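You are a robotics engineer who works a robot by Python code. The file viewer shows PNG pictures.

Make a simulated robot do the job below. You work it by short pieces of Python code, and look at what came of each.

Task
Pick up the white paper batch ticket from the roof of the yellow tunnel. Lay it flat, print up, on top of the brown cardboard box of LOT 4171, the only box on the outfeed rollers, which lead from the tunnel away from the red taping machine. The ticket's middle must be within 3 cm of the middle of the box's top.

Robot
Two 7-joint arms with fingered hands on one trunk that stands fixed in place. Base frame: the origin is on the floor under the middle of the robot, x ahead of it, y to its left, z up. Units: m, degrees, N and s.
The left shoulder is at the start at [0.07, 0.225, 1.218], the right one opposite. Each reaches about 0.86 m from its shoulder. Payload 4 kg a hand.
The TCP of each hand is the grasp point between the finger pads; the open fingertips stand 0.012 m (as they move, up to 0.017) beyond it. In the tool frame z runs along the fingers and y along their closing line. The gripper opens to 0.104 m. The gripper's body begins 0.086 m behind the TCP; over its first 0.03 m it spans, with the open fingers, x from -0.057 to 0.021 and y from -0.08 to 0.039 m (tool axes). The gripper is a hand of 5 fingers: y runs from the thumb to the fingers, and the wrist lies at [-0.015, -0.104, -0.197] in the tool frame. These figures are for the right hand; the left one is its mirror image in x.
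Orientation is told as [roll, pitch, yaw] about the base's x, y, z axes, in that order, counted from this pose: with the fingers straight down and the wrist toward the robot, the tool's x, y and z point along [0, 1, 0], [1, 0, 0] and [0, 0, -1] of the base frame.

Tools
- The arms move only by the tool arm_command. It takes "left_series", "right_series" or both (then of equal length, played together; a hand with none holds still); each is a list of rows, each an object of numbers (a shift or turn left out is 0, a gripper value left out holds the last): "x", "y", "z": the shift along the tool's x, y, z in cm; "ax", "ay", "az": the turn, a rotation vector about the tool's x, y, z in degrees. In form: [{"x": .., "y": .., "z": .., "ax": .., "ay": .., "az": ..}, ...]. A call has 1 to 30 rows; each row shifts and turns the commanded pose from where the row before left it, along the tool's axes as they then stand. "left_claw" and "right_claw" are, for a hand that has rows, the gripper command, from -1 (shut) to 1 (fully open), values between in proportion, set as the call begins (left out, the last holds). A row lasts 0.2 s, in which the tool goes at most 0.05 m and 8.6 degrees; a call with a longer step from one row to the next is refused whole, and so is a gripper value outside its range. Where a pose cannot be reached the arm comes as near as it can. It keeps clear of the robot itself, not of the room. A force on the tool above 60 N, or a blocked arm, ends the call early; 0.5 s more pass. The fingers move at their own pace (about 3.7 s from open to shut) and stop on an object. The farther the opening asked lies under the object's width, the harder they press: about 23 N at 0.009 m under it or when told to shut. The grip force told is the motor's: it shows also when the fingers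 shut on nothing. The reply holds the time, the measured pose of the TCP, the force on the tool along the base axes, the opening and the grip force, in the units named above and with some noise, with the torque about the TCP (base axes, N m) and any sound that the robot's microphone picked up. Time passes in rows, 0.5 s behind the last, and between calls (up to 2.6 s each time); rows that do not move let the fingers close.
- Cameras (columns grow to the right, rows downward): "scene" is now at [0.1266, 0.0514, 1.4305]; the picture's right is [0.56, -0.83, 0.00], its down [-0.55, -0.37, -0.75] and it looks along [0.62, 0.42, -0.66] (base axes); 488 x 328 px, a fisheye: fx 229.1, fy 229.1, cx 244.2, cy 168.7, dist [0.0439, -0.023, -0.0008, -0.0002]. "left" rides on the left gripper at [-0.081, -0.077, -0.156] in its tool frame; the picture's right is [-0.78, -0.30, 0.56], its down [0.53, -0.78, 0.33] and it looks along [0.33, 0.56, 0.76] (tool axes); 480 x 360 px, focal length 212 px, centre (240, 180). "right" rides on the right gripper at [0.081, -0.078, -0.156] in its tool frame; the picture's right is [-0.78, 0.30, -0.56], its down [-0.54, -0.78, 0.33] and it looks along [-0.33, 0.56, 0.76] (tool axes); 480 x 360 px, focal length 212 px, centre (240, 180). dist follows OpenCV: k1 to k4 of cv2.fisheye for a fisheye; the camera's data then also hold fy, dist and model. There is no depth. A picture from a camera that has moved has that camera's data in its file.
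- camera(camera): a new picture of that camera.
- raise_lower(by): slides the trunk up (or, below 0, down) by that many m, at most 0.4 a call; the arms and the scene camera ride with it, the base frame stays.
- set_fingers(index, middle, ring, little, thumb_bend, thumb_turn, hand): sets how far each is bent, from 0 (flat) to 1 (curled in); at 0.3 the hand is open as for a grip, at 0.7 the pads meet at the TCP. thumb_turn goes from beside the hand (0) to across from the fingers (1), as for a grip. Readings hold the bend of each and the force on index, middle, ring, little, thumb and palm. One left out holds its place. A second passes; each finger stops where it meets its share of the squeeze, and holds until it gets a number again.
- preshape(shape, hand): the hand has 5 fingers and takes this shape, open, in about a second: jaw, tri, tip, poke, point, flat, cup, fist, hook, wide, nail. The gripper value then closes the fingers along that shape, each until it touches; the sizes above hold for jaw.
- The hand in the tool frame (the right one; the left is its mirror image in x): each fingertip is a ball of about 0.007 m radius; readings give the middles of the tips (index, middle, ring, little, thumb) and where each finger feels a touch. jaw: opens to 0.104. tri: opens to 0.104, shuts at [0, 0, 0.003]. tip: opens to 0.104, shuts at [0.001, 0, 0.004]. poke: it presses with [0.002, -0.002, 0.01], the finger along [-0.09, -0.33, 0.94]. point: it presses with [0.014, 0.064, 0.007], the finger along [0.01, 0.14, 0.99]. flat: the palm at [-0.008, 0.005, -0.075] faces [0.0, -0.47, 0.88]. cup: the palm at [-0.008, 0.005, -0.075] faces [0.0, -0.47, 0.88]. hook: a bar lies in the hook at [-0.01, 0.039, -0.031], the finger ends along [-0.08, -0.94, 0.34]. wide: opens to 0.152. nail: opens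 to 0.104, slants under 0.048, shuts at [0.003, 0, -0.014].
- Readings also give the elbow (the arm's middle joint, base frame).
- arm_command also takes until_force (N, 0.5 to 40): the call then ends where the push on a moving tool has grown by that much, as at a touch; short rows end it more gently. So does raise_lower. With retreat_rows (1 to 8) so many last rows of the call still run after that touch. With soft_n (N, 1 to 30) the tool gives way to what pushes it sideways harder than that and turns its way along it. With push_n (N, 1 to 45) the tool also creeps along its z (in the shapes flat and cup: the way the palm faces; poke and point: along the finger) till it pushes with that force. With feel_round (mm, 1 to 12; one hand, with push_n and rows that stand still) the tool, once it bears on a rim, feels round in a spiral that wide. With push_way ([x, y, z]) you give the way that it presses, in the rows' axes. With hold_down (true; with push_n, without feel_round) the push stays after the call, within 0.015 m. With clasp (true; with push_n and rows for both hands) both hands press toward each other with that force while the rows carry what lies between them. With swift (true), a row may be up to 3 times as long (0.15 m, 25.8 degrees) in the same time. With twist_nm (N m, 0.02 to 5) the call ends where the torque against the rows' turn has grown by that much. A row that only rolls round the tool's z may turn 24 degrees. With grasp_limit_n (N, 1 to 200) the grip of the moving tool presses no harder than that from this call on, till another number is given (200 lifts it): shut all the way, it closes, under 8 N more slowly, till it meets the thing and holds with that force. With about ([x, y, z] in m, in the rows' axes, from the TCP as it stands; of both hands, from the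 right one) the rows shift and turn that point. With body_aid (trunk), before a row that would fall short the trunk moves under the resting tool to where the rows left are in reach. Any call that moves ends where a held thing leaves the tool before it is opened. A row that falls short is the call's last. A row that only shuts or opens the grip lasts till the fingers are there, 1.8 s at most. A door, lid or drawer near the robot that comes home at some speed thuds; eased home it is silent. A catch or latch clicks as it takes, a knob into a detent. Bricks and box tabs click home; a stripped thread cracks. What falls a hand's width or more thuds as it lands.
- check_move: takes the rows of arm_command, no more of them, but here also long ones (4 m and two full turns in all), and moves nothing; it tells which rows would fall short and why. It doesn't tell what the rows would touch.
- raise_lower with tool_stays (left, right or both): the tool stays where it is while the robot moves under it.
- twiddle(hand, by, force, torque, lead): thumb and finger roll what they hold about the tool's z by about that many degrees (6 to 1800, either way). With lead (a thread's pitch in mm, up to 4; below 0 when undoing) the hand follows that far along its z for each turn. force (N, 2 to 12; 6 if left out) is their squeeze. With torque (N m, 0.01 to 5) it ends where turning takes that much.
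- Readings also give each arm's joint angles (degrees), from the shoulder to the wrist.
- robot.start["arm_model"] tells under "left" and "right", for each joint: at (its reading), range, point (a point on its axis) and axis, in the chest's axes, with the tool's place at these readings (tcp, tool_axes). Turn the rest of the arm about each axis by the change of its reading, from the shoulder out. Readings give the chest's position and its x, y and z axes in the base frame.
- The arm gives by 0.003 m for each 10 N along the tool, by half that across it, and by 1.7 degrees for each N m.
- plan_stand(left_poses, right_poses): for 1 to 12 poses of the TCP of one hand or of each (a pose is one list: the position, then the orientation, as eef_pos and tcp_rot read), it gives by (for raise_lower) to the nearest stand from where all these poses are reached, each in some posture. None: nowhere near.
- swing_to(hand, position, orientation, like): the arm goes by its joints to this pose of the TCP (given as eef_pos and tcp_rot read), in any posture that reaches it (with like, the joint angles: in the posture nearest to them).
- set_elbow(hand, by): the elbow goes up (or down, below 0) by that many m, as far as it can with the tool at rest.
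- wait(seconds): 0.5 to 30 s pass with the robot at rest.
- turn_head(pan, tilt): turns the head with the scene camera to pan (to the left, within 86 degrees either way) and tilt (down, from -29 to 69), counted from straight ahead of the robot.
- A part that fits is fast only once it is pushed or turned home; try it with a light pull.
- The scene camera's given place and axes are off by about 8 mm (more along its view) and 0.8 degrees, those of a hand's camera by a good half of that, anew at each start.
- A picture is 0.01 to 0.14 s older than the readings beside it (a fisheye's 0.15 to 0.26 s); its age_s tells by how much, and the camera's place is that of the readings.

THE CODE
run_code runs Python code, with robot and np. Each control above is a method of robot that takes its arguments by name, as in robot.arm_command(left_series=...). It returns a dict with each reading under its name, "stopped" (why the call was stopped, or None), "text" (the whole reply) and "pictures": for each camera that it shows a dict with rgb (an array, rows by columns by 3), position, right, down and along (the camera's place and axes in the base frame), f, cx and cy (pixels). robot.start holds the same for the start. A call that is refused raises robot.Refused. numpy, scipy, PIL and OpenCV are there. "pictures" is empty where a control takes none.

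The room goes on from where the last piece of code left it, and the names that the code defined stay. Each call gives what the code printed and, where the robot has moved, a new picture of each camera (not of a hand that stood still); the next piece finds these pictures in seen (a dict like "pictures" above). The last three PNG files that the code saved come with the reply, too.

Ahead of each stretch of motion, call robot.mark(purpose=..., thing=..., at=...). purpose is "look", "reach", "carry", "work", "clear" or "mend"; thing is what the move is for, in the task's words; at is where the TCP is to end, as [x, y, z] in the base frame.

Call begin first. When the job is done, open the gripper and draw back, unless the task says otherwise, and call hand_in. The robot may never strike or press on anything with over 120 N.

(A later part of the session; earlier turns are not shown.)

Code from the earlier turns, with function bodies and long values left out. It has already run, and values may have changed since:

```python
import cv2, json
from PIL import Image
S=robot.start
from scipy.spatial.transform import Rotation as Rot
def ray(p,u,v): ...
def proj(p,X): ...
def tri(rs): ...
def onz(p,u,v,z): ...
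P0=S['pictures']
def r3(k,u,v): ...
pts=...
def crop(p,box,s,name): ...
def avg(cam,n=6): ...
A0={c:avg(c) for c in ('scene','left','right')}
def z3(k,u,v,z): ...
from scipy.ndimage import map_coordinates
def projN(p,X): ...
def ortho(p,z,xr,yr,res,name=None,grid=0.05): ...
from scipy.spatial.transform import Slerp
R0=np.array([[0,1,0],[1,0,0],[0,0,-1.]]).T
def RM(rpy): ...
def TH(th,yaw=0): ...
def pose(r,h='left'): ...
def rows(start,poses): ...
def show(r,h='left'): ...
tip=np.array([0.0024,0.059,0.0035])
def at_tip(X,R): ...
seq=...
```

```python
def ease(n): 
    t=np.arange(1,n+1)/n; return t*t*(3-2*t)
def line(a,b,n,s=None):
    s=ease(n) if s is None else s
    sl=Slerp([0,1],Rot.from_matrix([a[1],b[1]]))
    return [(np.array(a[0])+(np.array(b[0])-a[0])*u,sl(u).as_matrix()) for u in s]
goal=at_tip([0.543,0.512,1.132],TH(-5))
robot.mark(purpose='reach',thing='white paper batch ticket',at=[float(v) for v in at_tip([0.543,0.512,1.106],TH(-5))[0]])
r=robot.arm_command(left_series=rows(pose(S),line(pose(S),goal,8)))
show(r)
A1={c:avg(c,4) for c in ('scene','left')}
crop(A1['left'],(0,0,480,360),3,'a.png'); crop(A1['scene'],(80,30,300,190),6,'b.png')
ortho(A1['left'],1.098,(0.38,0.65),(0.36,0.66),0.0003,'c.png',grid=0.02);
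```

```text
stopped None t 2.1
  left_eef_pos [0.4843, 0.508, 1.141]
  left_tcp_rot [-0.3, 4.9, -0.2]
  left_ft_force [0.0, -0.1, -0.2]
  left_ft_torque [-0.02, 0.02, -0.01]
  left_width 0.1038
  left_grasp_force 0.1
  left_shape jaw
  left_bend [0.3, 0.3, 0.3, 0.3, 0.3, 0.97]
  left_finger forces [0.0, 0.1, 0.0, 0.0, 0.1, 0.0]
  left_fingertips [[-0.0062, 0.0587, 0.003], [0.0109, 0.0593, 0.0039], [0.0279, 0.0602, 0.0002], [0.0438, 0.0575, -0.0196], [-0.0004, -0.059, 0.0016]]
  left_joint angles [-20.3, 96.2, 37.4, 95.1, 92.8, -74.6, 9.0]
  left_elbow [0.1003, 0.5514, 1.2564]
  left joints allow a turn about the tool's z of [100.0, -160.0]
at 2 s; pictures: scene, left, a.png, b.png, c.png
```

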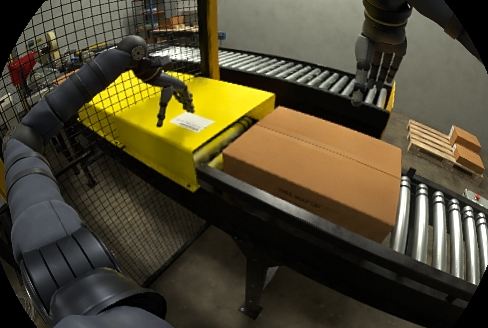

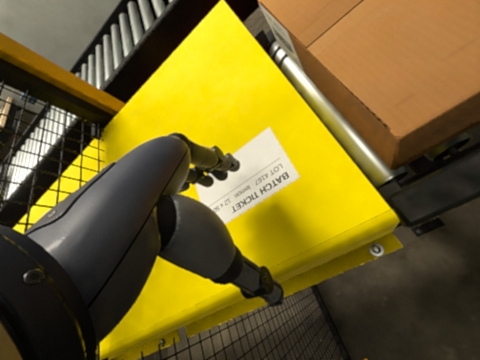

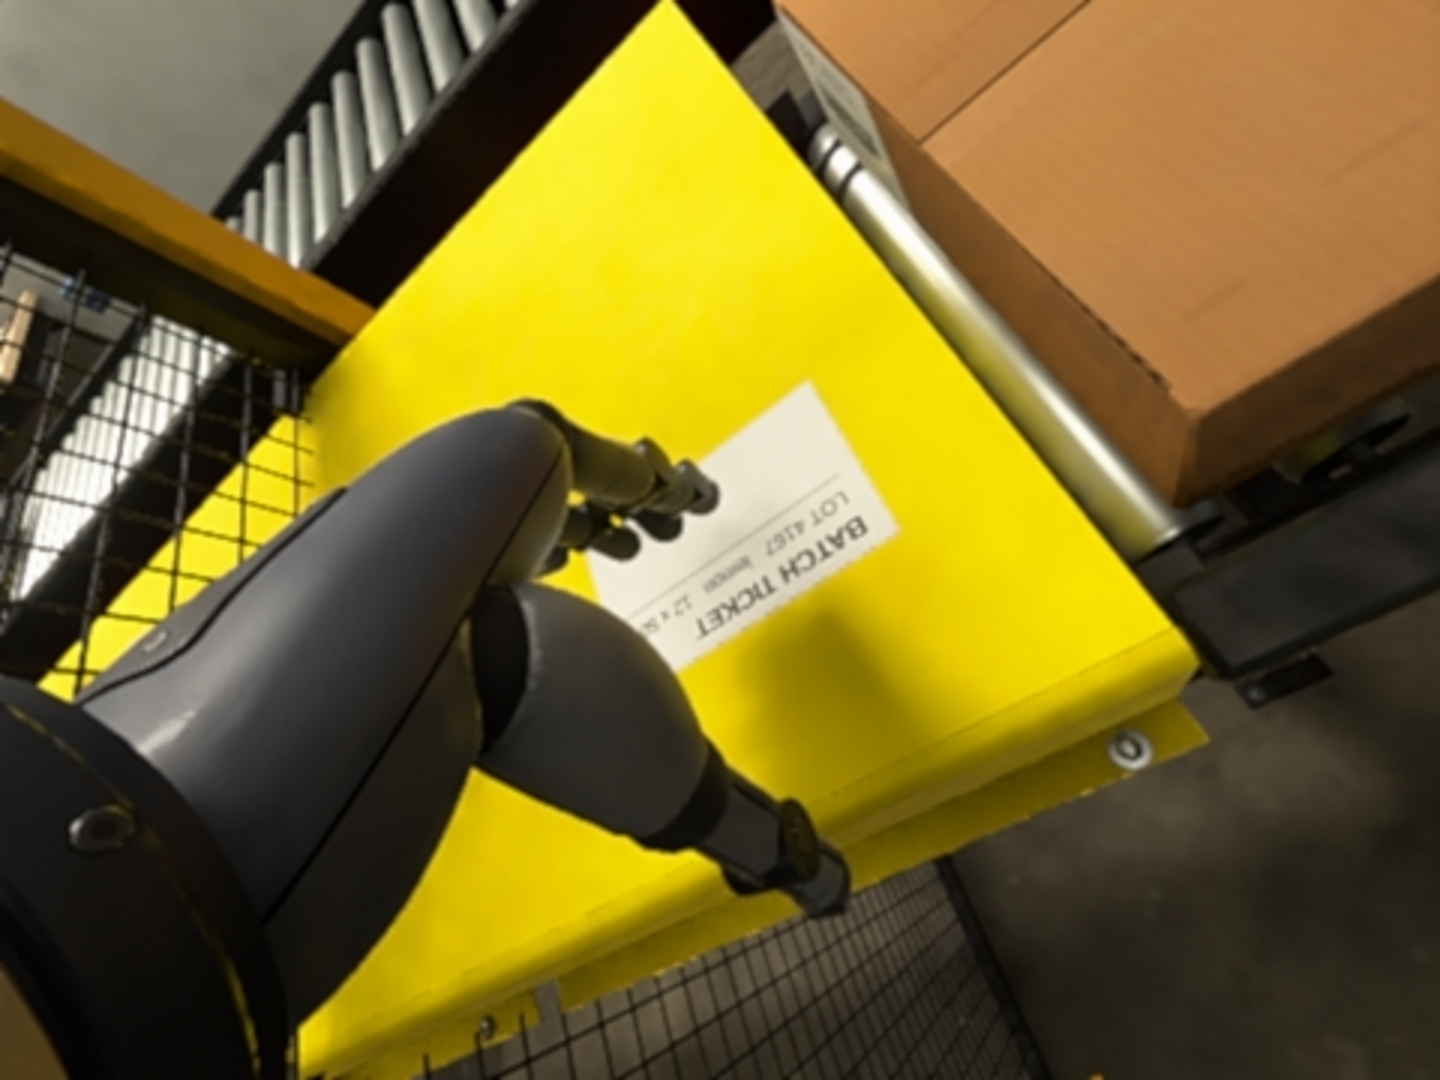

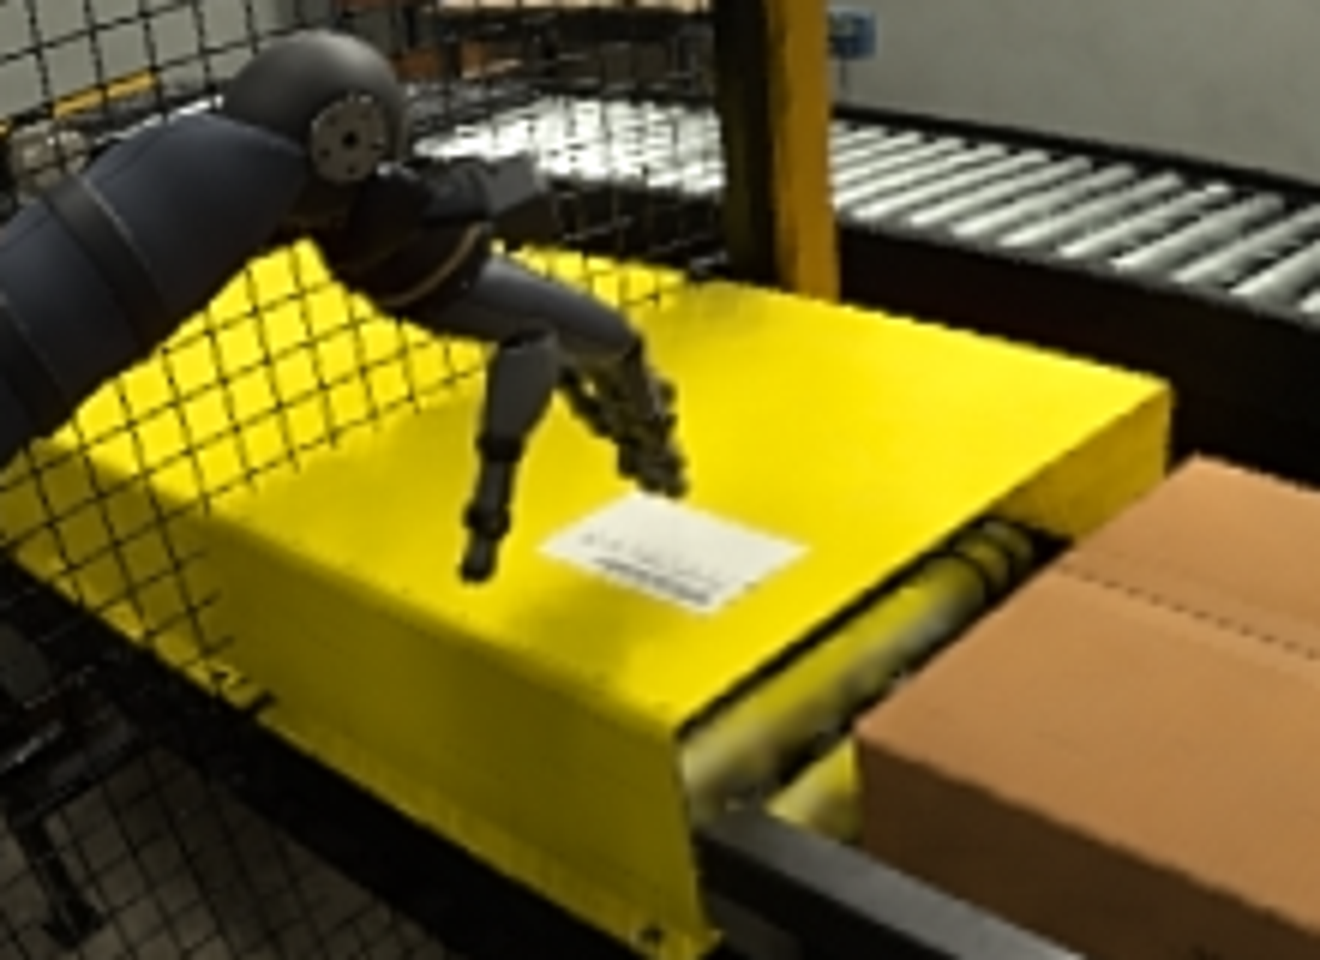

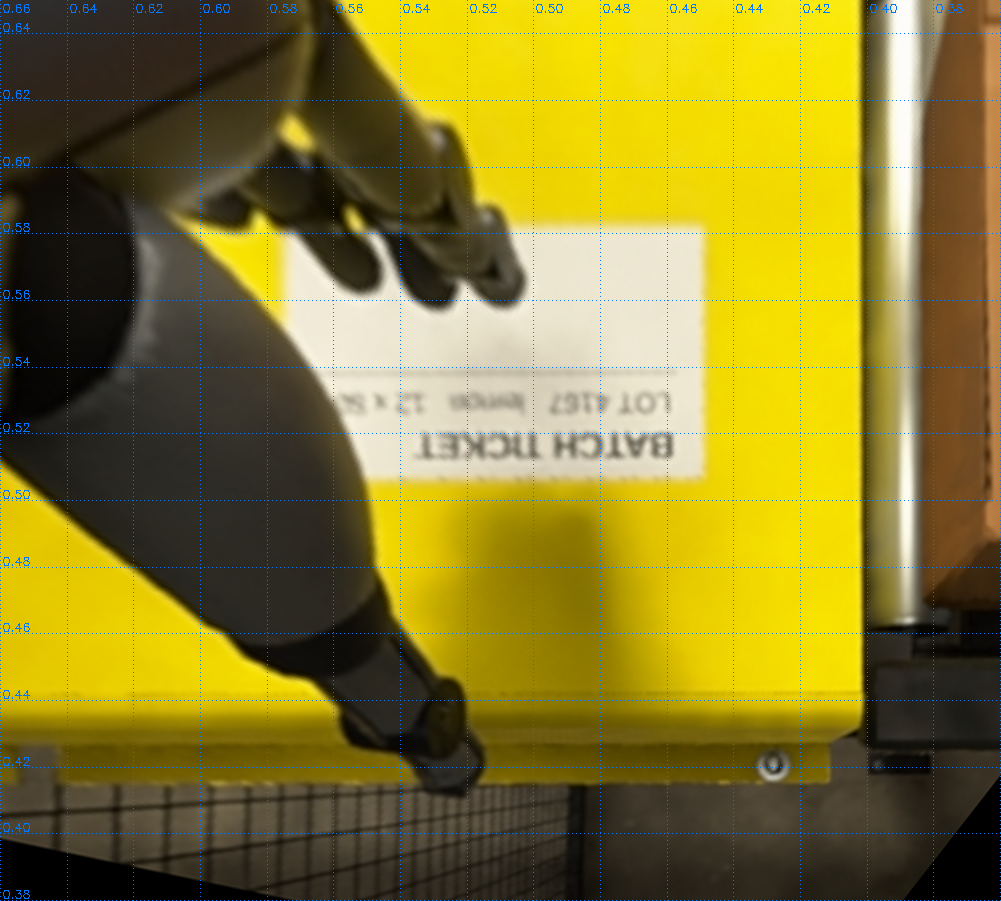

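```python
cmd=goal
dz=np.cumsum([.005]*4+[.002]+[.001]*12)
ps=[(cmd[0]+[0,0.001*min(1,d/0.015),-d],cmd[1]) for d in dz]
r=robot.arm_command(left_series=rows(cmd,ps),until_force=1.5)
print(r['text'])
def tips(r,h='left'):
    p,R=pose(r,h); return p+np.array(r[h+'_fingertips'])@R.T
print(tips(r))
```

```text
t: 5.8
left_eef_pos: [0.4829, 0.5096, 1.1066]
left_tcp_rot: [-0.2, 4.9, -0.2]
left_ft_force: [0.0, -0.5, 0.4]
left_ft_torque: [0.0, -0.02, -0.01]
left_width: 0.1038
left_grasp_force: 0.0
left_shape: jaw
left_bend: [0.3, 0.3, 0.3, 0.3, 0.3, 0.97]
left_finger forces: [0.0, 0.3, 0.1, 0.0, 0.1, 0.0]
left_fingertips: [[-0.0062, 0.0587, 0.003], [0.0109, 0.0593, 0.0039], [0.0279, 0.0602, 0.0002], [0.0438, 0.0575, -0.0196], [-0.0004, -0.059, 0.0016]]
left_joint angles: [-21.3, 93.0, 35.3, 97.2, 89.8, -71.7, 9.3]
left_elbow: [0.0937, 0.5533, 1.2403]
right_eef_pos: [0.5294, 0.0685, 1.3085]
right_tcp_rot: [0.0, 0.0, -0.1]
right_ft_force: [0.0, 0.6, -0.5]
right_ft_torque: [-0.01, 0.01, -0.04]
right_width: 0.1035
right_grasp_force: 0.0
right_shape: jaw
right_bend: [0.3, 0.3, 0.3, 0.3, 0.3, 0.97]
right_finger forces: [0.0, 0.0, 0.0, 0.0, 0.2, 0.0]
right_fingertips: [[0.0057, 0.0581, 0.0036], [-0.0108, 0.0596, 0.0039], [-0.029, 0.059, 0.0002], [-0.0421, 0.0571, -0.0189], [-0.0004, -0.0592, 0.0026]]
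right_joint angles: [123.7, 4.0, -82.2, 74.2, -95.3, 96.4, -110.3]
right_elbow: [0.3414, -0.2278, 1.4077]
left joints allow a turn about the tool's z of: [110.0, -170.0]
trunk travel left (down, up): [-0.713, 0.227]
chest position: [0.0005, -0.0006, 1.2176]
chest axes: [[1.0, 0.0, -0.0001], [0.0, 1.0, -0.0002], [0.0001, 0.0002, 1.0]]
head pan, tilt: [33.7, 41.3]
[[0.5411 0.5032 1.0986]
 [0.5417 0.5203 1.0976]
 [0.543  0.5373 1.1012]
 [0.542  0.5533 1.1211]
 [0.424  0.5094 1.11  ]]
at 6 s; pictures: scene, left
```

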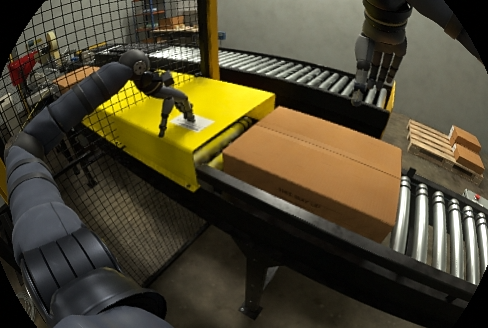

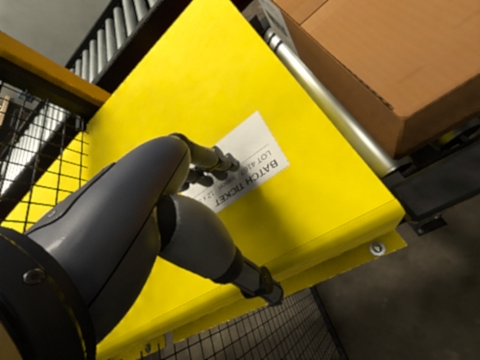

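```python
print(r['stopped']); cmd=ps[-1]; print(cmd[0])
rs=[robot.camera(camera='left') for _ in range(6)]
print(rs[0].keys())
for q in rs:
    print(q.get('t'),q.get('left_finger forces'),q.get('left_ft_force'),q.get('left_eef_pos'))
A2={c:avg(c,4) for c in ('scene','left')}
r2=r
def overlay(p,box,s,pts,name,rad=0.007):
    im=np.array(Image.fromarray(p['rgb']).crop(box).resize(((box[2]-box[0])*s,(box[3]-box[1])*s),Image.BICUBIC))
    for X in pts:
        uv=(proj(p,X)+.5-box[:2])*s-.5; rr=rad*p['f']/np.linalg.norm(X-p['position'])*s
        cv2.circle(im,(int(round(uv[0])),int(round(uv[1]))),int(round(rr)),(255,0,0),1)
    Image.fromarray(im).save(name)
overlay(A2['left'],(160,100,310,320),6,tips(r),'a.png'); overlay(A2['scene'],(140,80,230,150),14,tips(r),'b.png')
ortho(A2['left'],1.098,(0.38,0.65),(0.36,0.66),0.0003,'c.png',grid=0.02);
```

```text
None
[0.4845 0.5106 1.1066]
dict_keys(['stopped', 'text', 'taken', 'pictures'])
None None None None
None None None None
None None None None
None None None None
None None None None
None None None None
at 6 s; pictures: a.png, b.png, c.png
```

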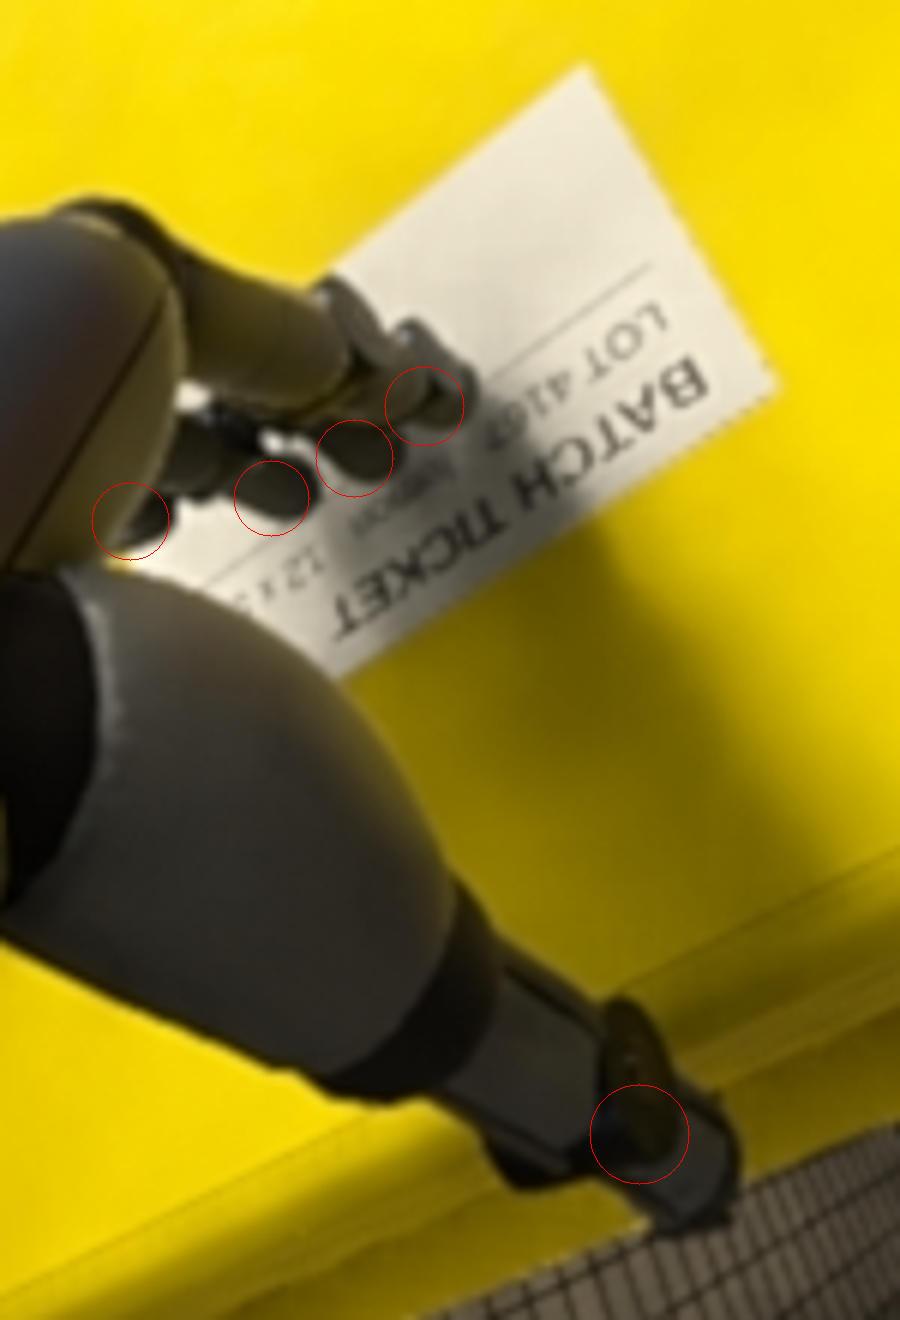

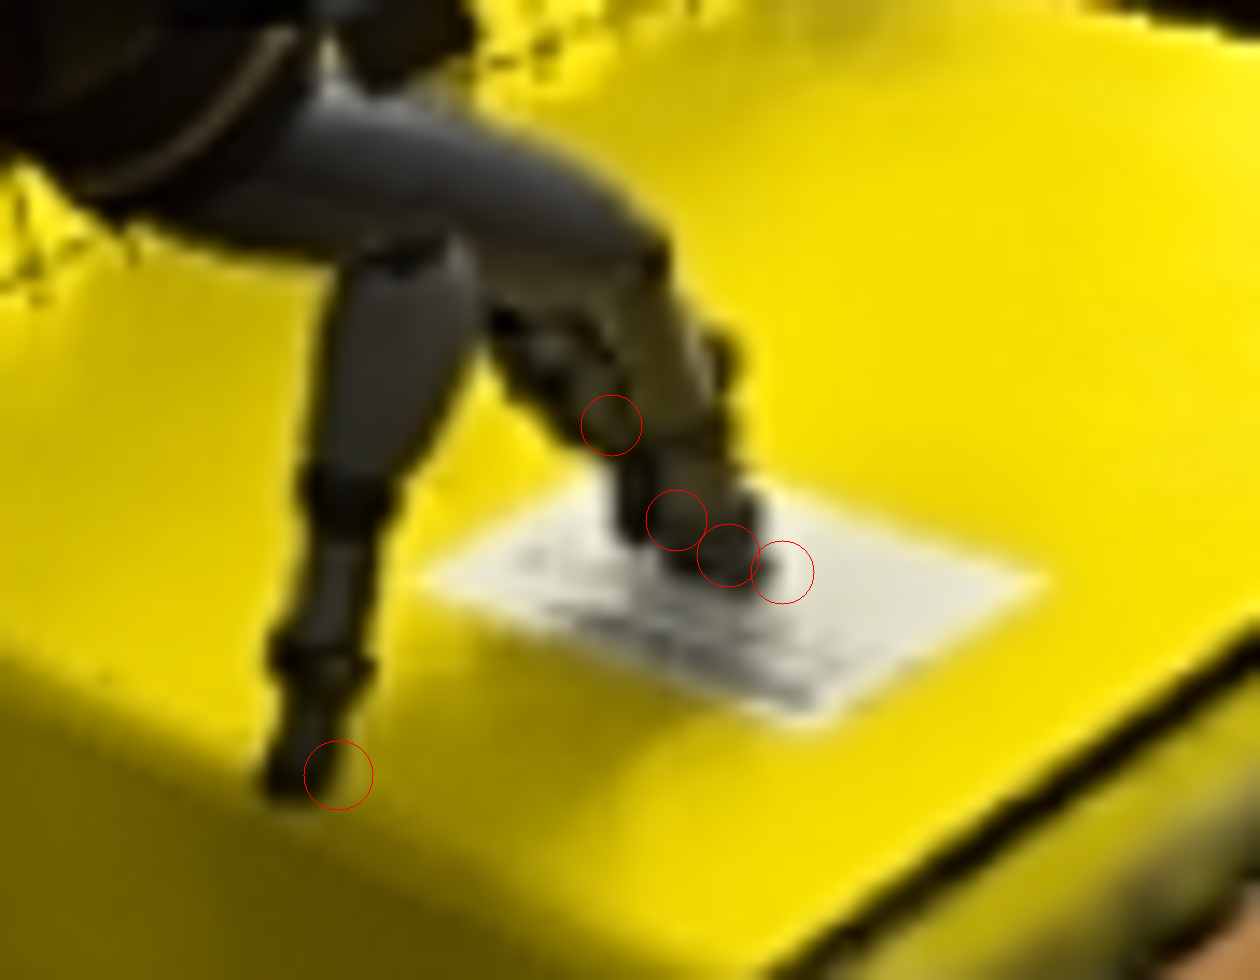

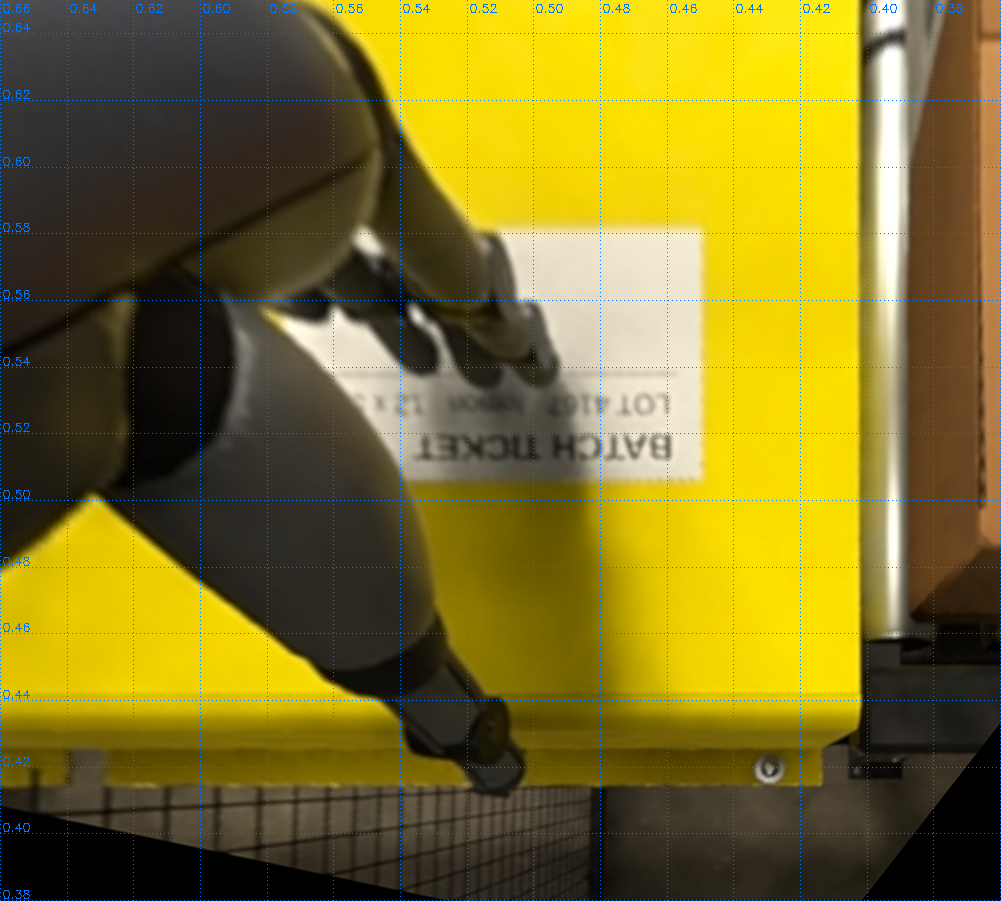

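```python
from scipy.optimize import least_squares
def c_(uv,off,s): return (np.array(uv)+.5)/s-.5+off
def corr(p,e):
    q=dict(p); M=np.array([p['right'],p['down'],p['along']]).T
    q['position']=np.array(p['position'])+M@e[:3]; M2=M@Rot.from_rotvec(e[3:]).as_matrix()
    q['right'],q['down'],q['along']=M2.T; return q
def edge_pts(p,X0,X1,ch,fr=(0.12,0.88),n=14,w=3.5):
    out=[]; im=p['rgbf']@np.array(ch)
    for t in np.linspace(*fr,n):
        a=proj(p,X0+(X1-X0)*t); b=proj(p,X0+(X1-X0)*(t+.01)); d=(b-a)/np.linalg.norm(b-a); nn=np.array([-d[1],d[0]])
        s=np.linspace(-w,w,71)
        v=np.mean([map_coordinates(im,((a+k*d)[None]+s[:,None]*nn)[:,::-1].T,order=3) for k in (-1,0,1)],0)
        g=np.abs(np.gradient(v)); g=np.clip(g-0.5*g.max(),0,None); out.append(a+nn*(g@s)/g.sum())
    return np.array(out)
z=1.098
def V(*a): return np.array(a,float)
E=[] # (cam, pic, name, pts)
for p,(xn,xf,yr,yl),vis in [(A0['left'],(.506,.583,.448,.576),dict(n=(.1,.9),f=(.1,.9),r=(.1,.9),l=(.1,.9))),(A1['left'],(.506,.582,.4485,.575),dict(n=(.05,.75),f=(.05,.4),r=(.1,.9),l=(.7,.92))),(A2['left'],(.506,.582,.449,.575),dict(n=(.05,.65),f=(.05,.4),r=(.1,.9))),(A0['scene'],(.496,.570,.451,.578),dict(n=(.1,.9),f=(.1,.9),r=(.15,.85),l=(.15,.85)))]:
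    cam='scene' if p.get('model') else 'left'
    seg=dict(n=(V(xn,yr,z),V(xn,yl,z)),f=(V(xf,yr,z),V(xf,yl,z)),r=(V(xn,yr,z),V(xf,yr,z)),l=(V(xn,yl,z),V(xf,yl,z)))
    for k,fr in vis.items(): E.append((cam,p,'t'+k,edge_pts(p,*seg[k],(0,0,1),fr,n=5)))
for p in (A0['left'],A1['left'],A2['left']): E.append(('left',p,'mouth',edge_pts(p,V(.45,.401,z),V(.85,.401,z),(0,1,-1),n=8)))
E.append(('scene',A0['scene'],'mouth',edge_pts(A0['scene'],V(.44,.404,z),V(.65,.404,z),(0,1,0),n=6,w=2.5)))
E.append(('right',A0['right'],'mouth',edge_pts(A0['right'],z3('right',0,226,z),z3('right',336,45,z),(0,1,0),n=6)))
zb=1.074
for cam,p,name,a,b in [('left',A0['left'],'bn',(.497,.34),(.497,.17)),('left',A0['left'],'bf',(.843,.34),(.843,.22)),('left',A0['left'],'bl',(.72,.356),(.83,.356)),
  ('right',A0['right'],'bn',(.502,.28),(.502,0)),('right',A0['right'],'bf',(.835,.34),(.835,0)),('right',A0['right'],'bl',(.6,.353),(.83,.353)),('right',A0['right'],'br',(.63,-.09),(.74,-.09)),
  ('scene',A0['scene'],'bn',(.487,.34),(.487,-.07)),('scene',A0['scene'],'bf',(.817,.34),(.817,-.07)),('scene',A0['scene'],'bl',(.5,.362),(.8,.362)),('scene',A0['scene'],'br',(.68,-.081),(.81,-.08))]:
    E.append((cam,p,name,edge_pts(p,V(*a,zb),V(*b,zb),(1,0,0) if name in('bn','bf') else (1,-1,0),n=6,w=3)))
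T2=tips(r2); T0=tips(S); T0r=tips(S,'right')
F=[('left',A2['left'],T2[i],c_(uv,(160,100),6)) for i,uv in [(0,(442,397)),(1,(364,449)),(2,(283,483)),(4,(690,1182))]]
F+=[('scene',A2['scene'],T2[i],c_(uv,(140,80),14)) for i,uv in [(0,(740,572)),(1,(688,553)),(2,(638,520)),(4,(298,775))]]
F+=[('scene',A0['scene'],T0[4],c_((334,249),(0,0),3)),('scene',A0['scene'],T0r[4],c_((1071,300),(0,0),3))]
F+=[('right',A0['right'],T0r[4],c_((637,872),(0,0),3)),('right',A0['right'],T0r[0],c_((744,511),(0,0),3))]
names=['tn','tf','tr','tl','mouth','bn','bf','bl','br']; ax=dict(tn=0,tf=0,tr=1,tl=1,mouth=1,bn=0,bf=0,bl=1,br=1)
x0=np.r_[np.zeros(18),.506,.582,.449,.575,.401,.5,.838,.354,-.09,1.098,1.074,0,0]
def res(x,wf=1/1.5,ztouch=None):
    e=dict(left=x[:6],scene=x[6:12],right=x[12:18]); val=dict(zip(names,x[18:27])); out=[]
    for cam,p,n,uv in E:
        q=corr(p,e[cam]); zz=x[28] if n[0]=='b' else x[27]; yaw=x[30] if n[0]=='b' else x[29]
        nv=np.array([np.cos(yaw),np.sin(yaw),0]) if ax[n]==0 else np.array([-np.sin(yaw),np.cos(yaw),0]); dv=np.cross([0,0,1],nv)
        c0=V(.67,.13,zz) if n[0]=='b' else V(.544,.512,zz); c0[ax[n]]=val[n]
        N=np.cross(c0-q['position'],dv); N/=np.linalg.norm(N)
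        out+=[(ray(q,*u)[1]@N)*q['f']/0.6 for u in uv]
    for cam,p,X,uv in F: out+=list((proj(corr(p,e[cam]),X)-uv)*wf)
    for cam,(st,sr) in dict(left=(.004,.35),scene=(.007,.6),right=(.004,.35)).items(): out+=list(e[cam][:3]/st)+list(np.degrees(e[cam][3:])/sr)
    if ztouch: out.append((x[27]-ztouch)/.001)
    return np.array(out)
for wf in (0,1/3,1/1.5):
    s=least_squares(res,x0,kwargs=dict(wf=wf),loss='soft_l1',x_scale=.005); x=s.x
    print(wf,s.cost); print(' off',[(x[i:i+3]*1000).round(1) for i in (0,6,12)],[np.degrees(x[i+3:i+6]).round(2) for i in (0,6,12)]); print(' ',dict(zip(names+['zr','zb','yawt','yawb'],x[18:].round(4).tolist())))
    print(' ',np.array([proj(corr(p,dict(left=x[:6],scene=x[6:12],right=x[12:18])[cam]),X)-uv for cam,p,X,uv in F]).round(1).tolist())
```

```text
code8:14: RuntimeWarning: invalid value encountered in divide
  g=np.abs(np.gradient(v)); g=np.clip(g-0.5*g.max(),0,None); out.append(a+nn*(g@s)/g.sum())
Traceback (most recent call last):
  File "code8", line 51, in <module>
    s=least_squares(res,x0,kwargs=dict(wf=wf),loss='soft_l1',x_scale=.005); x=s.x
ValueError: Residuals are not finite in the initial point.
at 6 s; pictures: none, as the robot has not moved
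```

```python
E=[(c,p,n,uv[np.isfinite(uv).all(1)&(uv>5).all(1)]) for c,p,n,uv in E]
def fit(wf,zt=None):
    s=least_squares(res,x0,kwargs=dict(wf=wf,ztouch=zt),loss='soft_l1',x_scale=.005,max_nfev=30); x=s.x
    print(wf,s.cost); print(' off',[(x[i:i+3]*1000).round(1) for i in (0,6,12)],[np.degrees(x[i+3:i+6]).round(2) for i in (0,6,12)]); print(' ',dict(zip(names+['zr','zb','yawt','yawb'],x[18:].round(4).tolist())))
    print(' ',np.array([proj(corr(p,dict(left=x[:6],scene=x[6:12],right=x[12:18])[cam]),X)-uv for cam,p,X,uv in F]).round(1).tolist())
    return x
for wf in (0,1/1.5): xs=fit(wf)
```

```text
0 11.303219866093734
 off [array([-1.1, -0.4,  6.9]), array([ 4.1,  3.8, -2.8]), array([ 0.5,  1.7, -6.8])] [array([-0.37, -0.12,  0.25]), array([ 0.25,  0.64, -0.14]), array([ 0.07,  0.02, -0.04])]
  {'tn': 0.5114, 'tf': 0.5896, 'tr': 0.4537, 'tl': 0.5837, 'mouth': 0.4057, 'bn': 0.4991, 'bf': 0.8443, 'bl': 0.3622, 'br': -0.0977, 'zr': 1.0877, 'zb': 1.0665, 'yawt': 0.001, 'yawb': -0.0013}
  [[-1.8, 0.2], [-0.9, 0.5], [-1.6, 1.7], [-4.9, -4.3], [-0.5, -0.2], [-0.6, -0.0], [-0.7, -0.2], [-0.6, -0.5], [-1.1, -1.3], [-0.7, -0.8], [3.5, -5.6], [2.3, -2.3]]
0.6666666666666666 14.976462180896409
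 off [array([-3.6, -0.4, 11.1]), array([ 3.3,  1.9, -3.1]), array([ 3.5, -1.1, -4.7])] [array([-0.37, -0.1 ,  0.21]), array([ 0.1 ,  0.67, -0.13]), array([ 0.1 , -0.27, -0.09])]
  {'tn': 0.5144, 'tf': 0.5928, 'tr': 0.457, 'tl': 0.5873, 'mouth': 0.4089, 'bn': 0.503, 'bf': 0.8505, 'bl': 0.3652, 'br': -0.099, 'zr': 1.0852, 'zb': 1.0631, 'yawt': 0.0012, 'yawb': -0.0006}
  [[0.4, -0.2], [1.1, 0.3], [-0.0, 1.6], [-0.7, -1.1], [-0.4, -0.1], [-0.5, 0.0], [-0.6, -0.2], [-0.4, -0.4], [-1.0, -0.9], [-0.3, -0.0], [0.3, -0.4], [0.7, 0.3]]
at 6 s; pictures: none, as the robot has not moved
```

```python
steps=[(.005,.002,-.0003),(.005,.002,-.0007),(.003,.001,-.001)]+[(0,0,-.001)]*9
ps=[(cmd[0]+d,cmd[1]) for d in np.cumsum(steps,0)]
robot.mark(purpose='reach',thing='white paper batch ticket',at=[0.4965,0.515,1.103])
r=robot.arm_command(left_series=rows(cmd,ps),until_force=1.5)
show(r); print(tips(r)); print(r['text'][:300])
```

```text
stopped stopped in row 4 (left hand): the force on the tool changed by as much as was asked; the commanded pose now lies on the row's line, as far along as the tool got t 7.2
  left_eef_pos [0.4953, 0.515, 1.1072]
  left_tcp_rot [-0.1, 4.7, -0.2]
  left_ft_force [1.1, 0.1, 1.3]
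  left_ft_torque [-0.01, -0.1, 0.0]
  left_width 0.1038
  left_grasp_force 0.1
  left_shape jaw
  left_bend [0.3, 0.3, 0.3, 0.3, 0.3, 0.97]
  left_finger forces [0.0, 1.1, 0.0, 0.0, 0.0, 0.0]
  left_fingertips [[-0.0062, 0.0587, 0.003], [0.0109, 0.0593, 0.0039], [0.0279, 0.0602, 0.0002], [0.0438, 0.0575, -0.0196], [-0.0004, -0.059, 0.0016]]
  left_touch [None, [0.0095, 0.0617, 0.0109], None, None, None]
  left_joint angles [-23.3, 96.3, 34.2, 94.1, 92.5, -68.3, 8.0]
  left_elbow [0.1049, 0.5502, 1.2531]
  left joints allow a turn about the tool's z of [100.0, -170.0]
[[0.5535 0.5086 1.0994]
 [0.5541 0.5257 1.0984]
 [0.5554 0.5427 1.102 ]
 [0.5544 0.5586 1.1219]
 [0.4364 0.5148 1.1104]]
t: 7.2
left_eef_pos: [0.4953, 0.515, 1.1072]
left_tcp_rot: [-0.1, 4.7, -0.2]
left_ft_force: [1.1, 0.1, 1.3]
left_ft_torque: [-0.01, -0.1, 0.0]
left_width: 0.1038
left_grasp_force: 0.1
left_shape: jaw
left_bend: [0.3, 0.3, 0.3, 0.3, 0.3, 0.97]
left_finger forces: [0.0, 1.1, 0.0, 0.0, 0.0, 0.0]
left_f
at 7 s; pictures: scene, left
```

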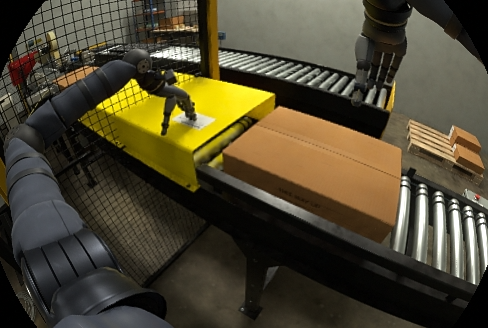

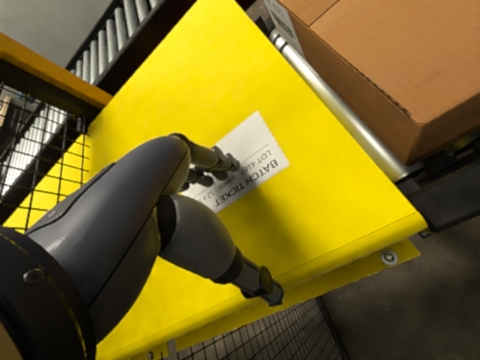

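```python
r3_=r
xs=fit(1/2,1.091)
EO=dict(left=xs[:6],scene=xs[6:12],right=xs[12:18])
def look(c,n=4): return corr(avg(c,n),EO[c])
A3={c:look(c) for c in ('scene','left')}
ZR=1.091
Image.fromarray(np.hstack([ortho(p,ZR,(0.38,0.65),(0.38,0.64),0.0004,grid=0.02) for p in (corr(A2['left'],EO['left']),A3['left'])])).save('a.png')
ortho(A3['scene'],ZR,(0.38,0.65),(0.38,0.64),0.0004,'b.png',grid=0.02);
```

```text
0.5 16.385246957419827
 off [array([-3.5, -1.2,  7.3]), array([ 4. ,  1.1, -2.9]), array([ 3.2, -1.1, -7.2])] [array([-0.39, -0.12,  0.13]), array([ 0.25,  0.6 , -0.21]), array([ 0.12, -0.2 , -0.12])]
  {'tn': 0.5125, 'tf': 0.5903, 'tr': 0.4552, 'tl': 0.5847, 'mouth': 0.4074, 'bn': 0.5013, 'bf': 0.8469, 'bl': 0.3641, 'br': -0.0965, 'zr': 1.0898, 'zb': 1.068, 'yawt': 0.0026, 'yawb': 0.0005}
  [[0.5, 0.8], [1.4, 1.1], [0.5, 2.2], [-1.8, -3.0], [-0.3, 0.6], [-0.3, 0.8], [-0.5, 0.6], [-0.4, 0.4], [-1.0, -0.2], [-0.3, 1.1], [0.8, -2.0], [0.7, 0.5]]
at 7 s; pictures: a.png, b.png
```

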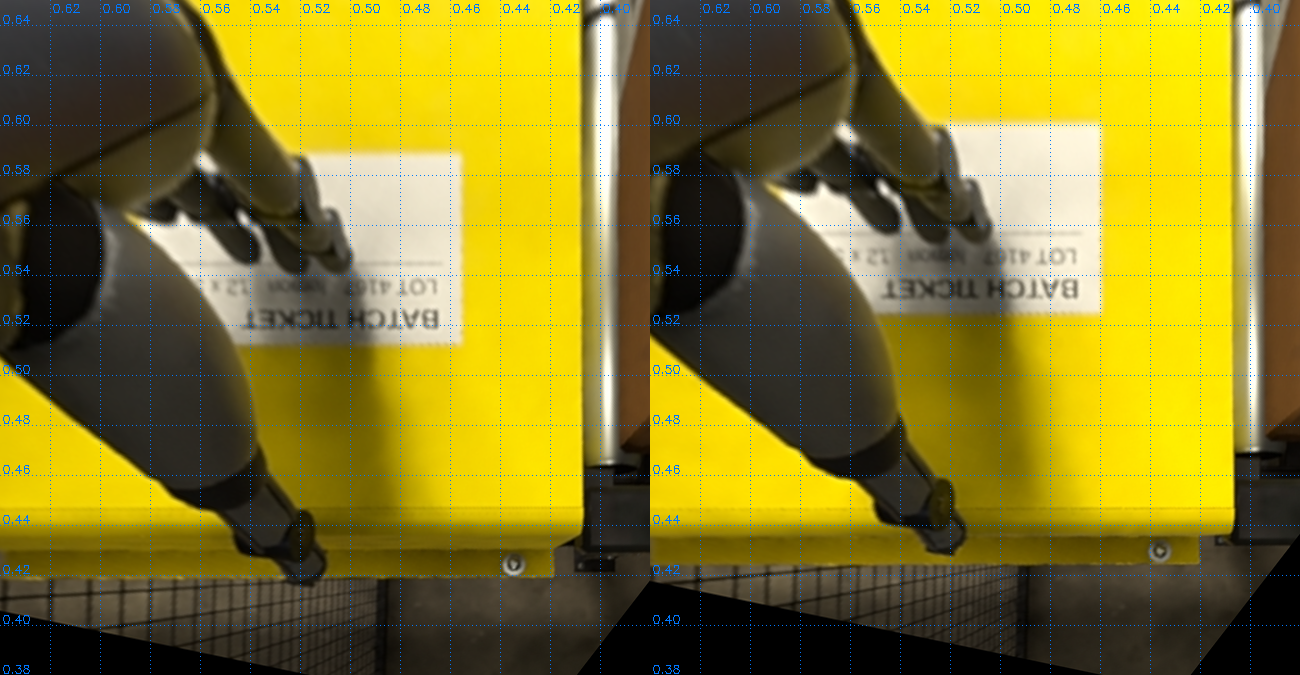

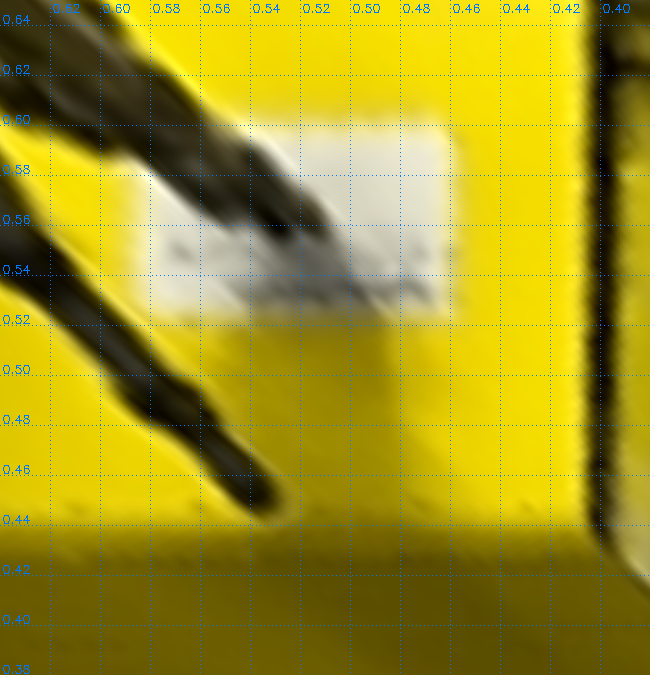

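```python
cur=pose(r); tipm=np.array([0.0024,0.0595,0.0045])
X0=cur[0]+cur[1]@tipm; X1=np.array([0.441,X0[1],X0[2]])
n=18; sl=Slerp([0,1],Rot.from_matrix([cur[1],TH(25)]))
ps=[]
for u in ease(n):
    Q=sl(u).as_matrix(); ps.append((X0+(X1-X0)*u-Q@tipm-[0,0,0.0004],Q))
robot.mark(purpose='work',thing='white paper batch ticket',at=[float(v) for v in ps[-1][0]])
a=np.radians(10)
r=robot.arm_command(left_series=rows(cur,ps),push_n=3,push_way=[0,-float(np.sin(a)),float(np.cos(a))])
show(r); print(tips(r),ps[-1][0])
A4={c:look(c) for c in ('scene','left')}; r4=r
crop(A4['left'],(140,60,380,330),4,'a.png'); crop(A4['scene'],(100,70,240,190),8,'b.png')
Image.fromarray(np.hstack([ortho(A4[c],ZR,(0.36,0.6),(0.38,0.64),0.0004,grid=0.02) for c in A4])).save('c.png')
```

```text
stopped None t 11.0
  left_eef_pos [0.3868, 0.5155, 1.0746]
  left_tcp_rot [0.2, -24.9, 0.2]
  left_ft_force [0.4, 0.2, 1.4]
  left_ft_torque [0.04, -0.12, -0.02]
  left_width 0.1042
  left_grasp_force 0.1
  left_shape jaw
  left_bend [0.3, 0.29, 0.3, 0.3, 0.3, 0.97]
  left_finger forces [0.2, 1.7, 0.1, 0.0, 0.0, 0.0]
  left_fingertips [[-0.0066, 0.0588, 0.0034], [0.0108, 0.0616, 0.004], [0.0279, 0.0602, 0.0002], [0.0438, 0.0575, -0.0196], [-0.0004, -0.059, 0.0016]]
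  left_touch [None, [0.0104, 0.0611, 0.0096], None, None, None]
  left_joint angles [-22.3, 42.2, 62.6, 124.4, 72.3, -73.3, -9.8]
  left_elbow [-0.0106, 0.4613, 0.9989]
  left joints allow a turn about the tool's z of [190.0, -80.0]
[[0.4416 0.5091 1.0963]
 [0.4443 0.5265 1.0969]
 [0.4413 0.5436 1.0999]
 [0.4305 0.5594 1.1167]
 [0.334  0.5149 1.0483]] [0.3852 0.5148 1.0764]
at 11 s; pictures: scene, left, a.png, b.png, c.png
```

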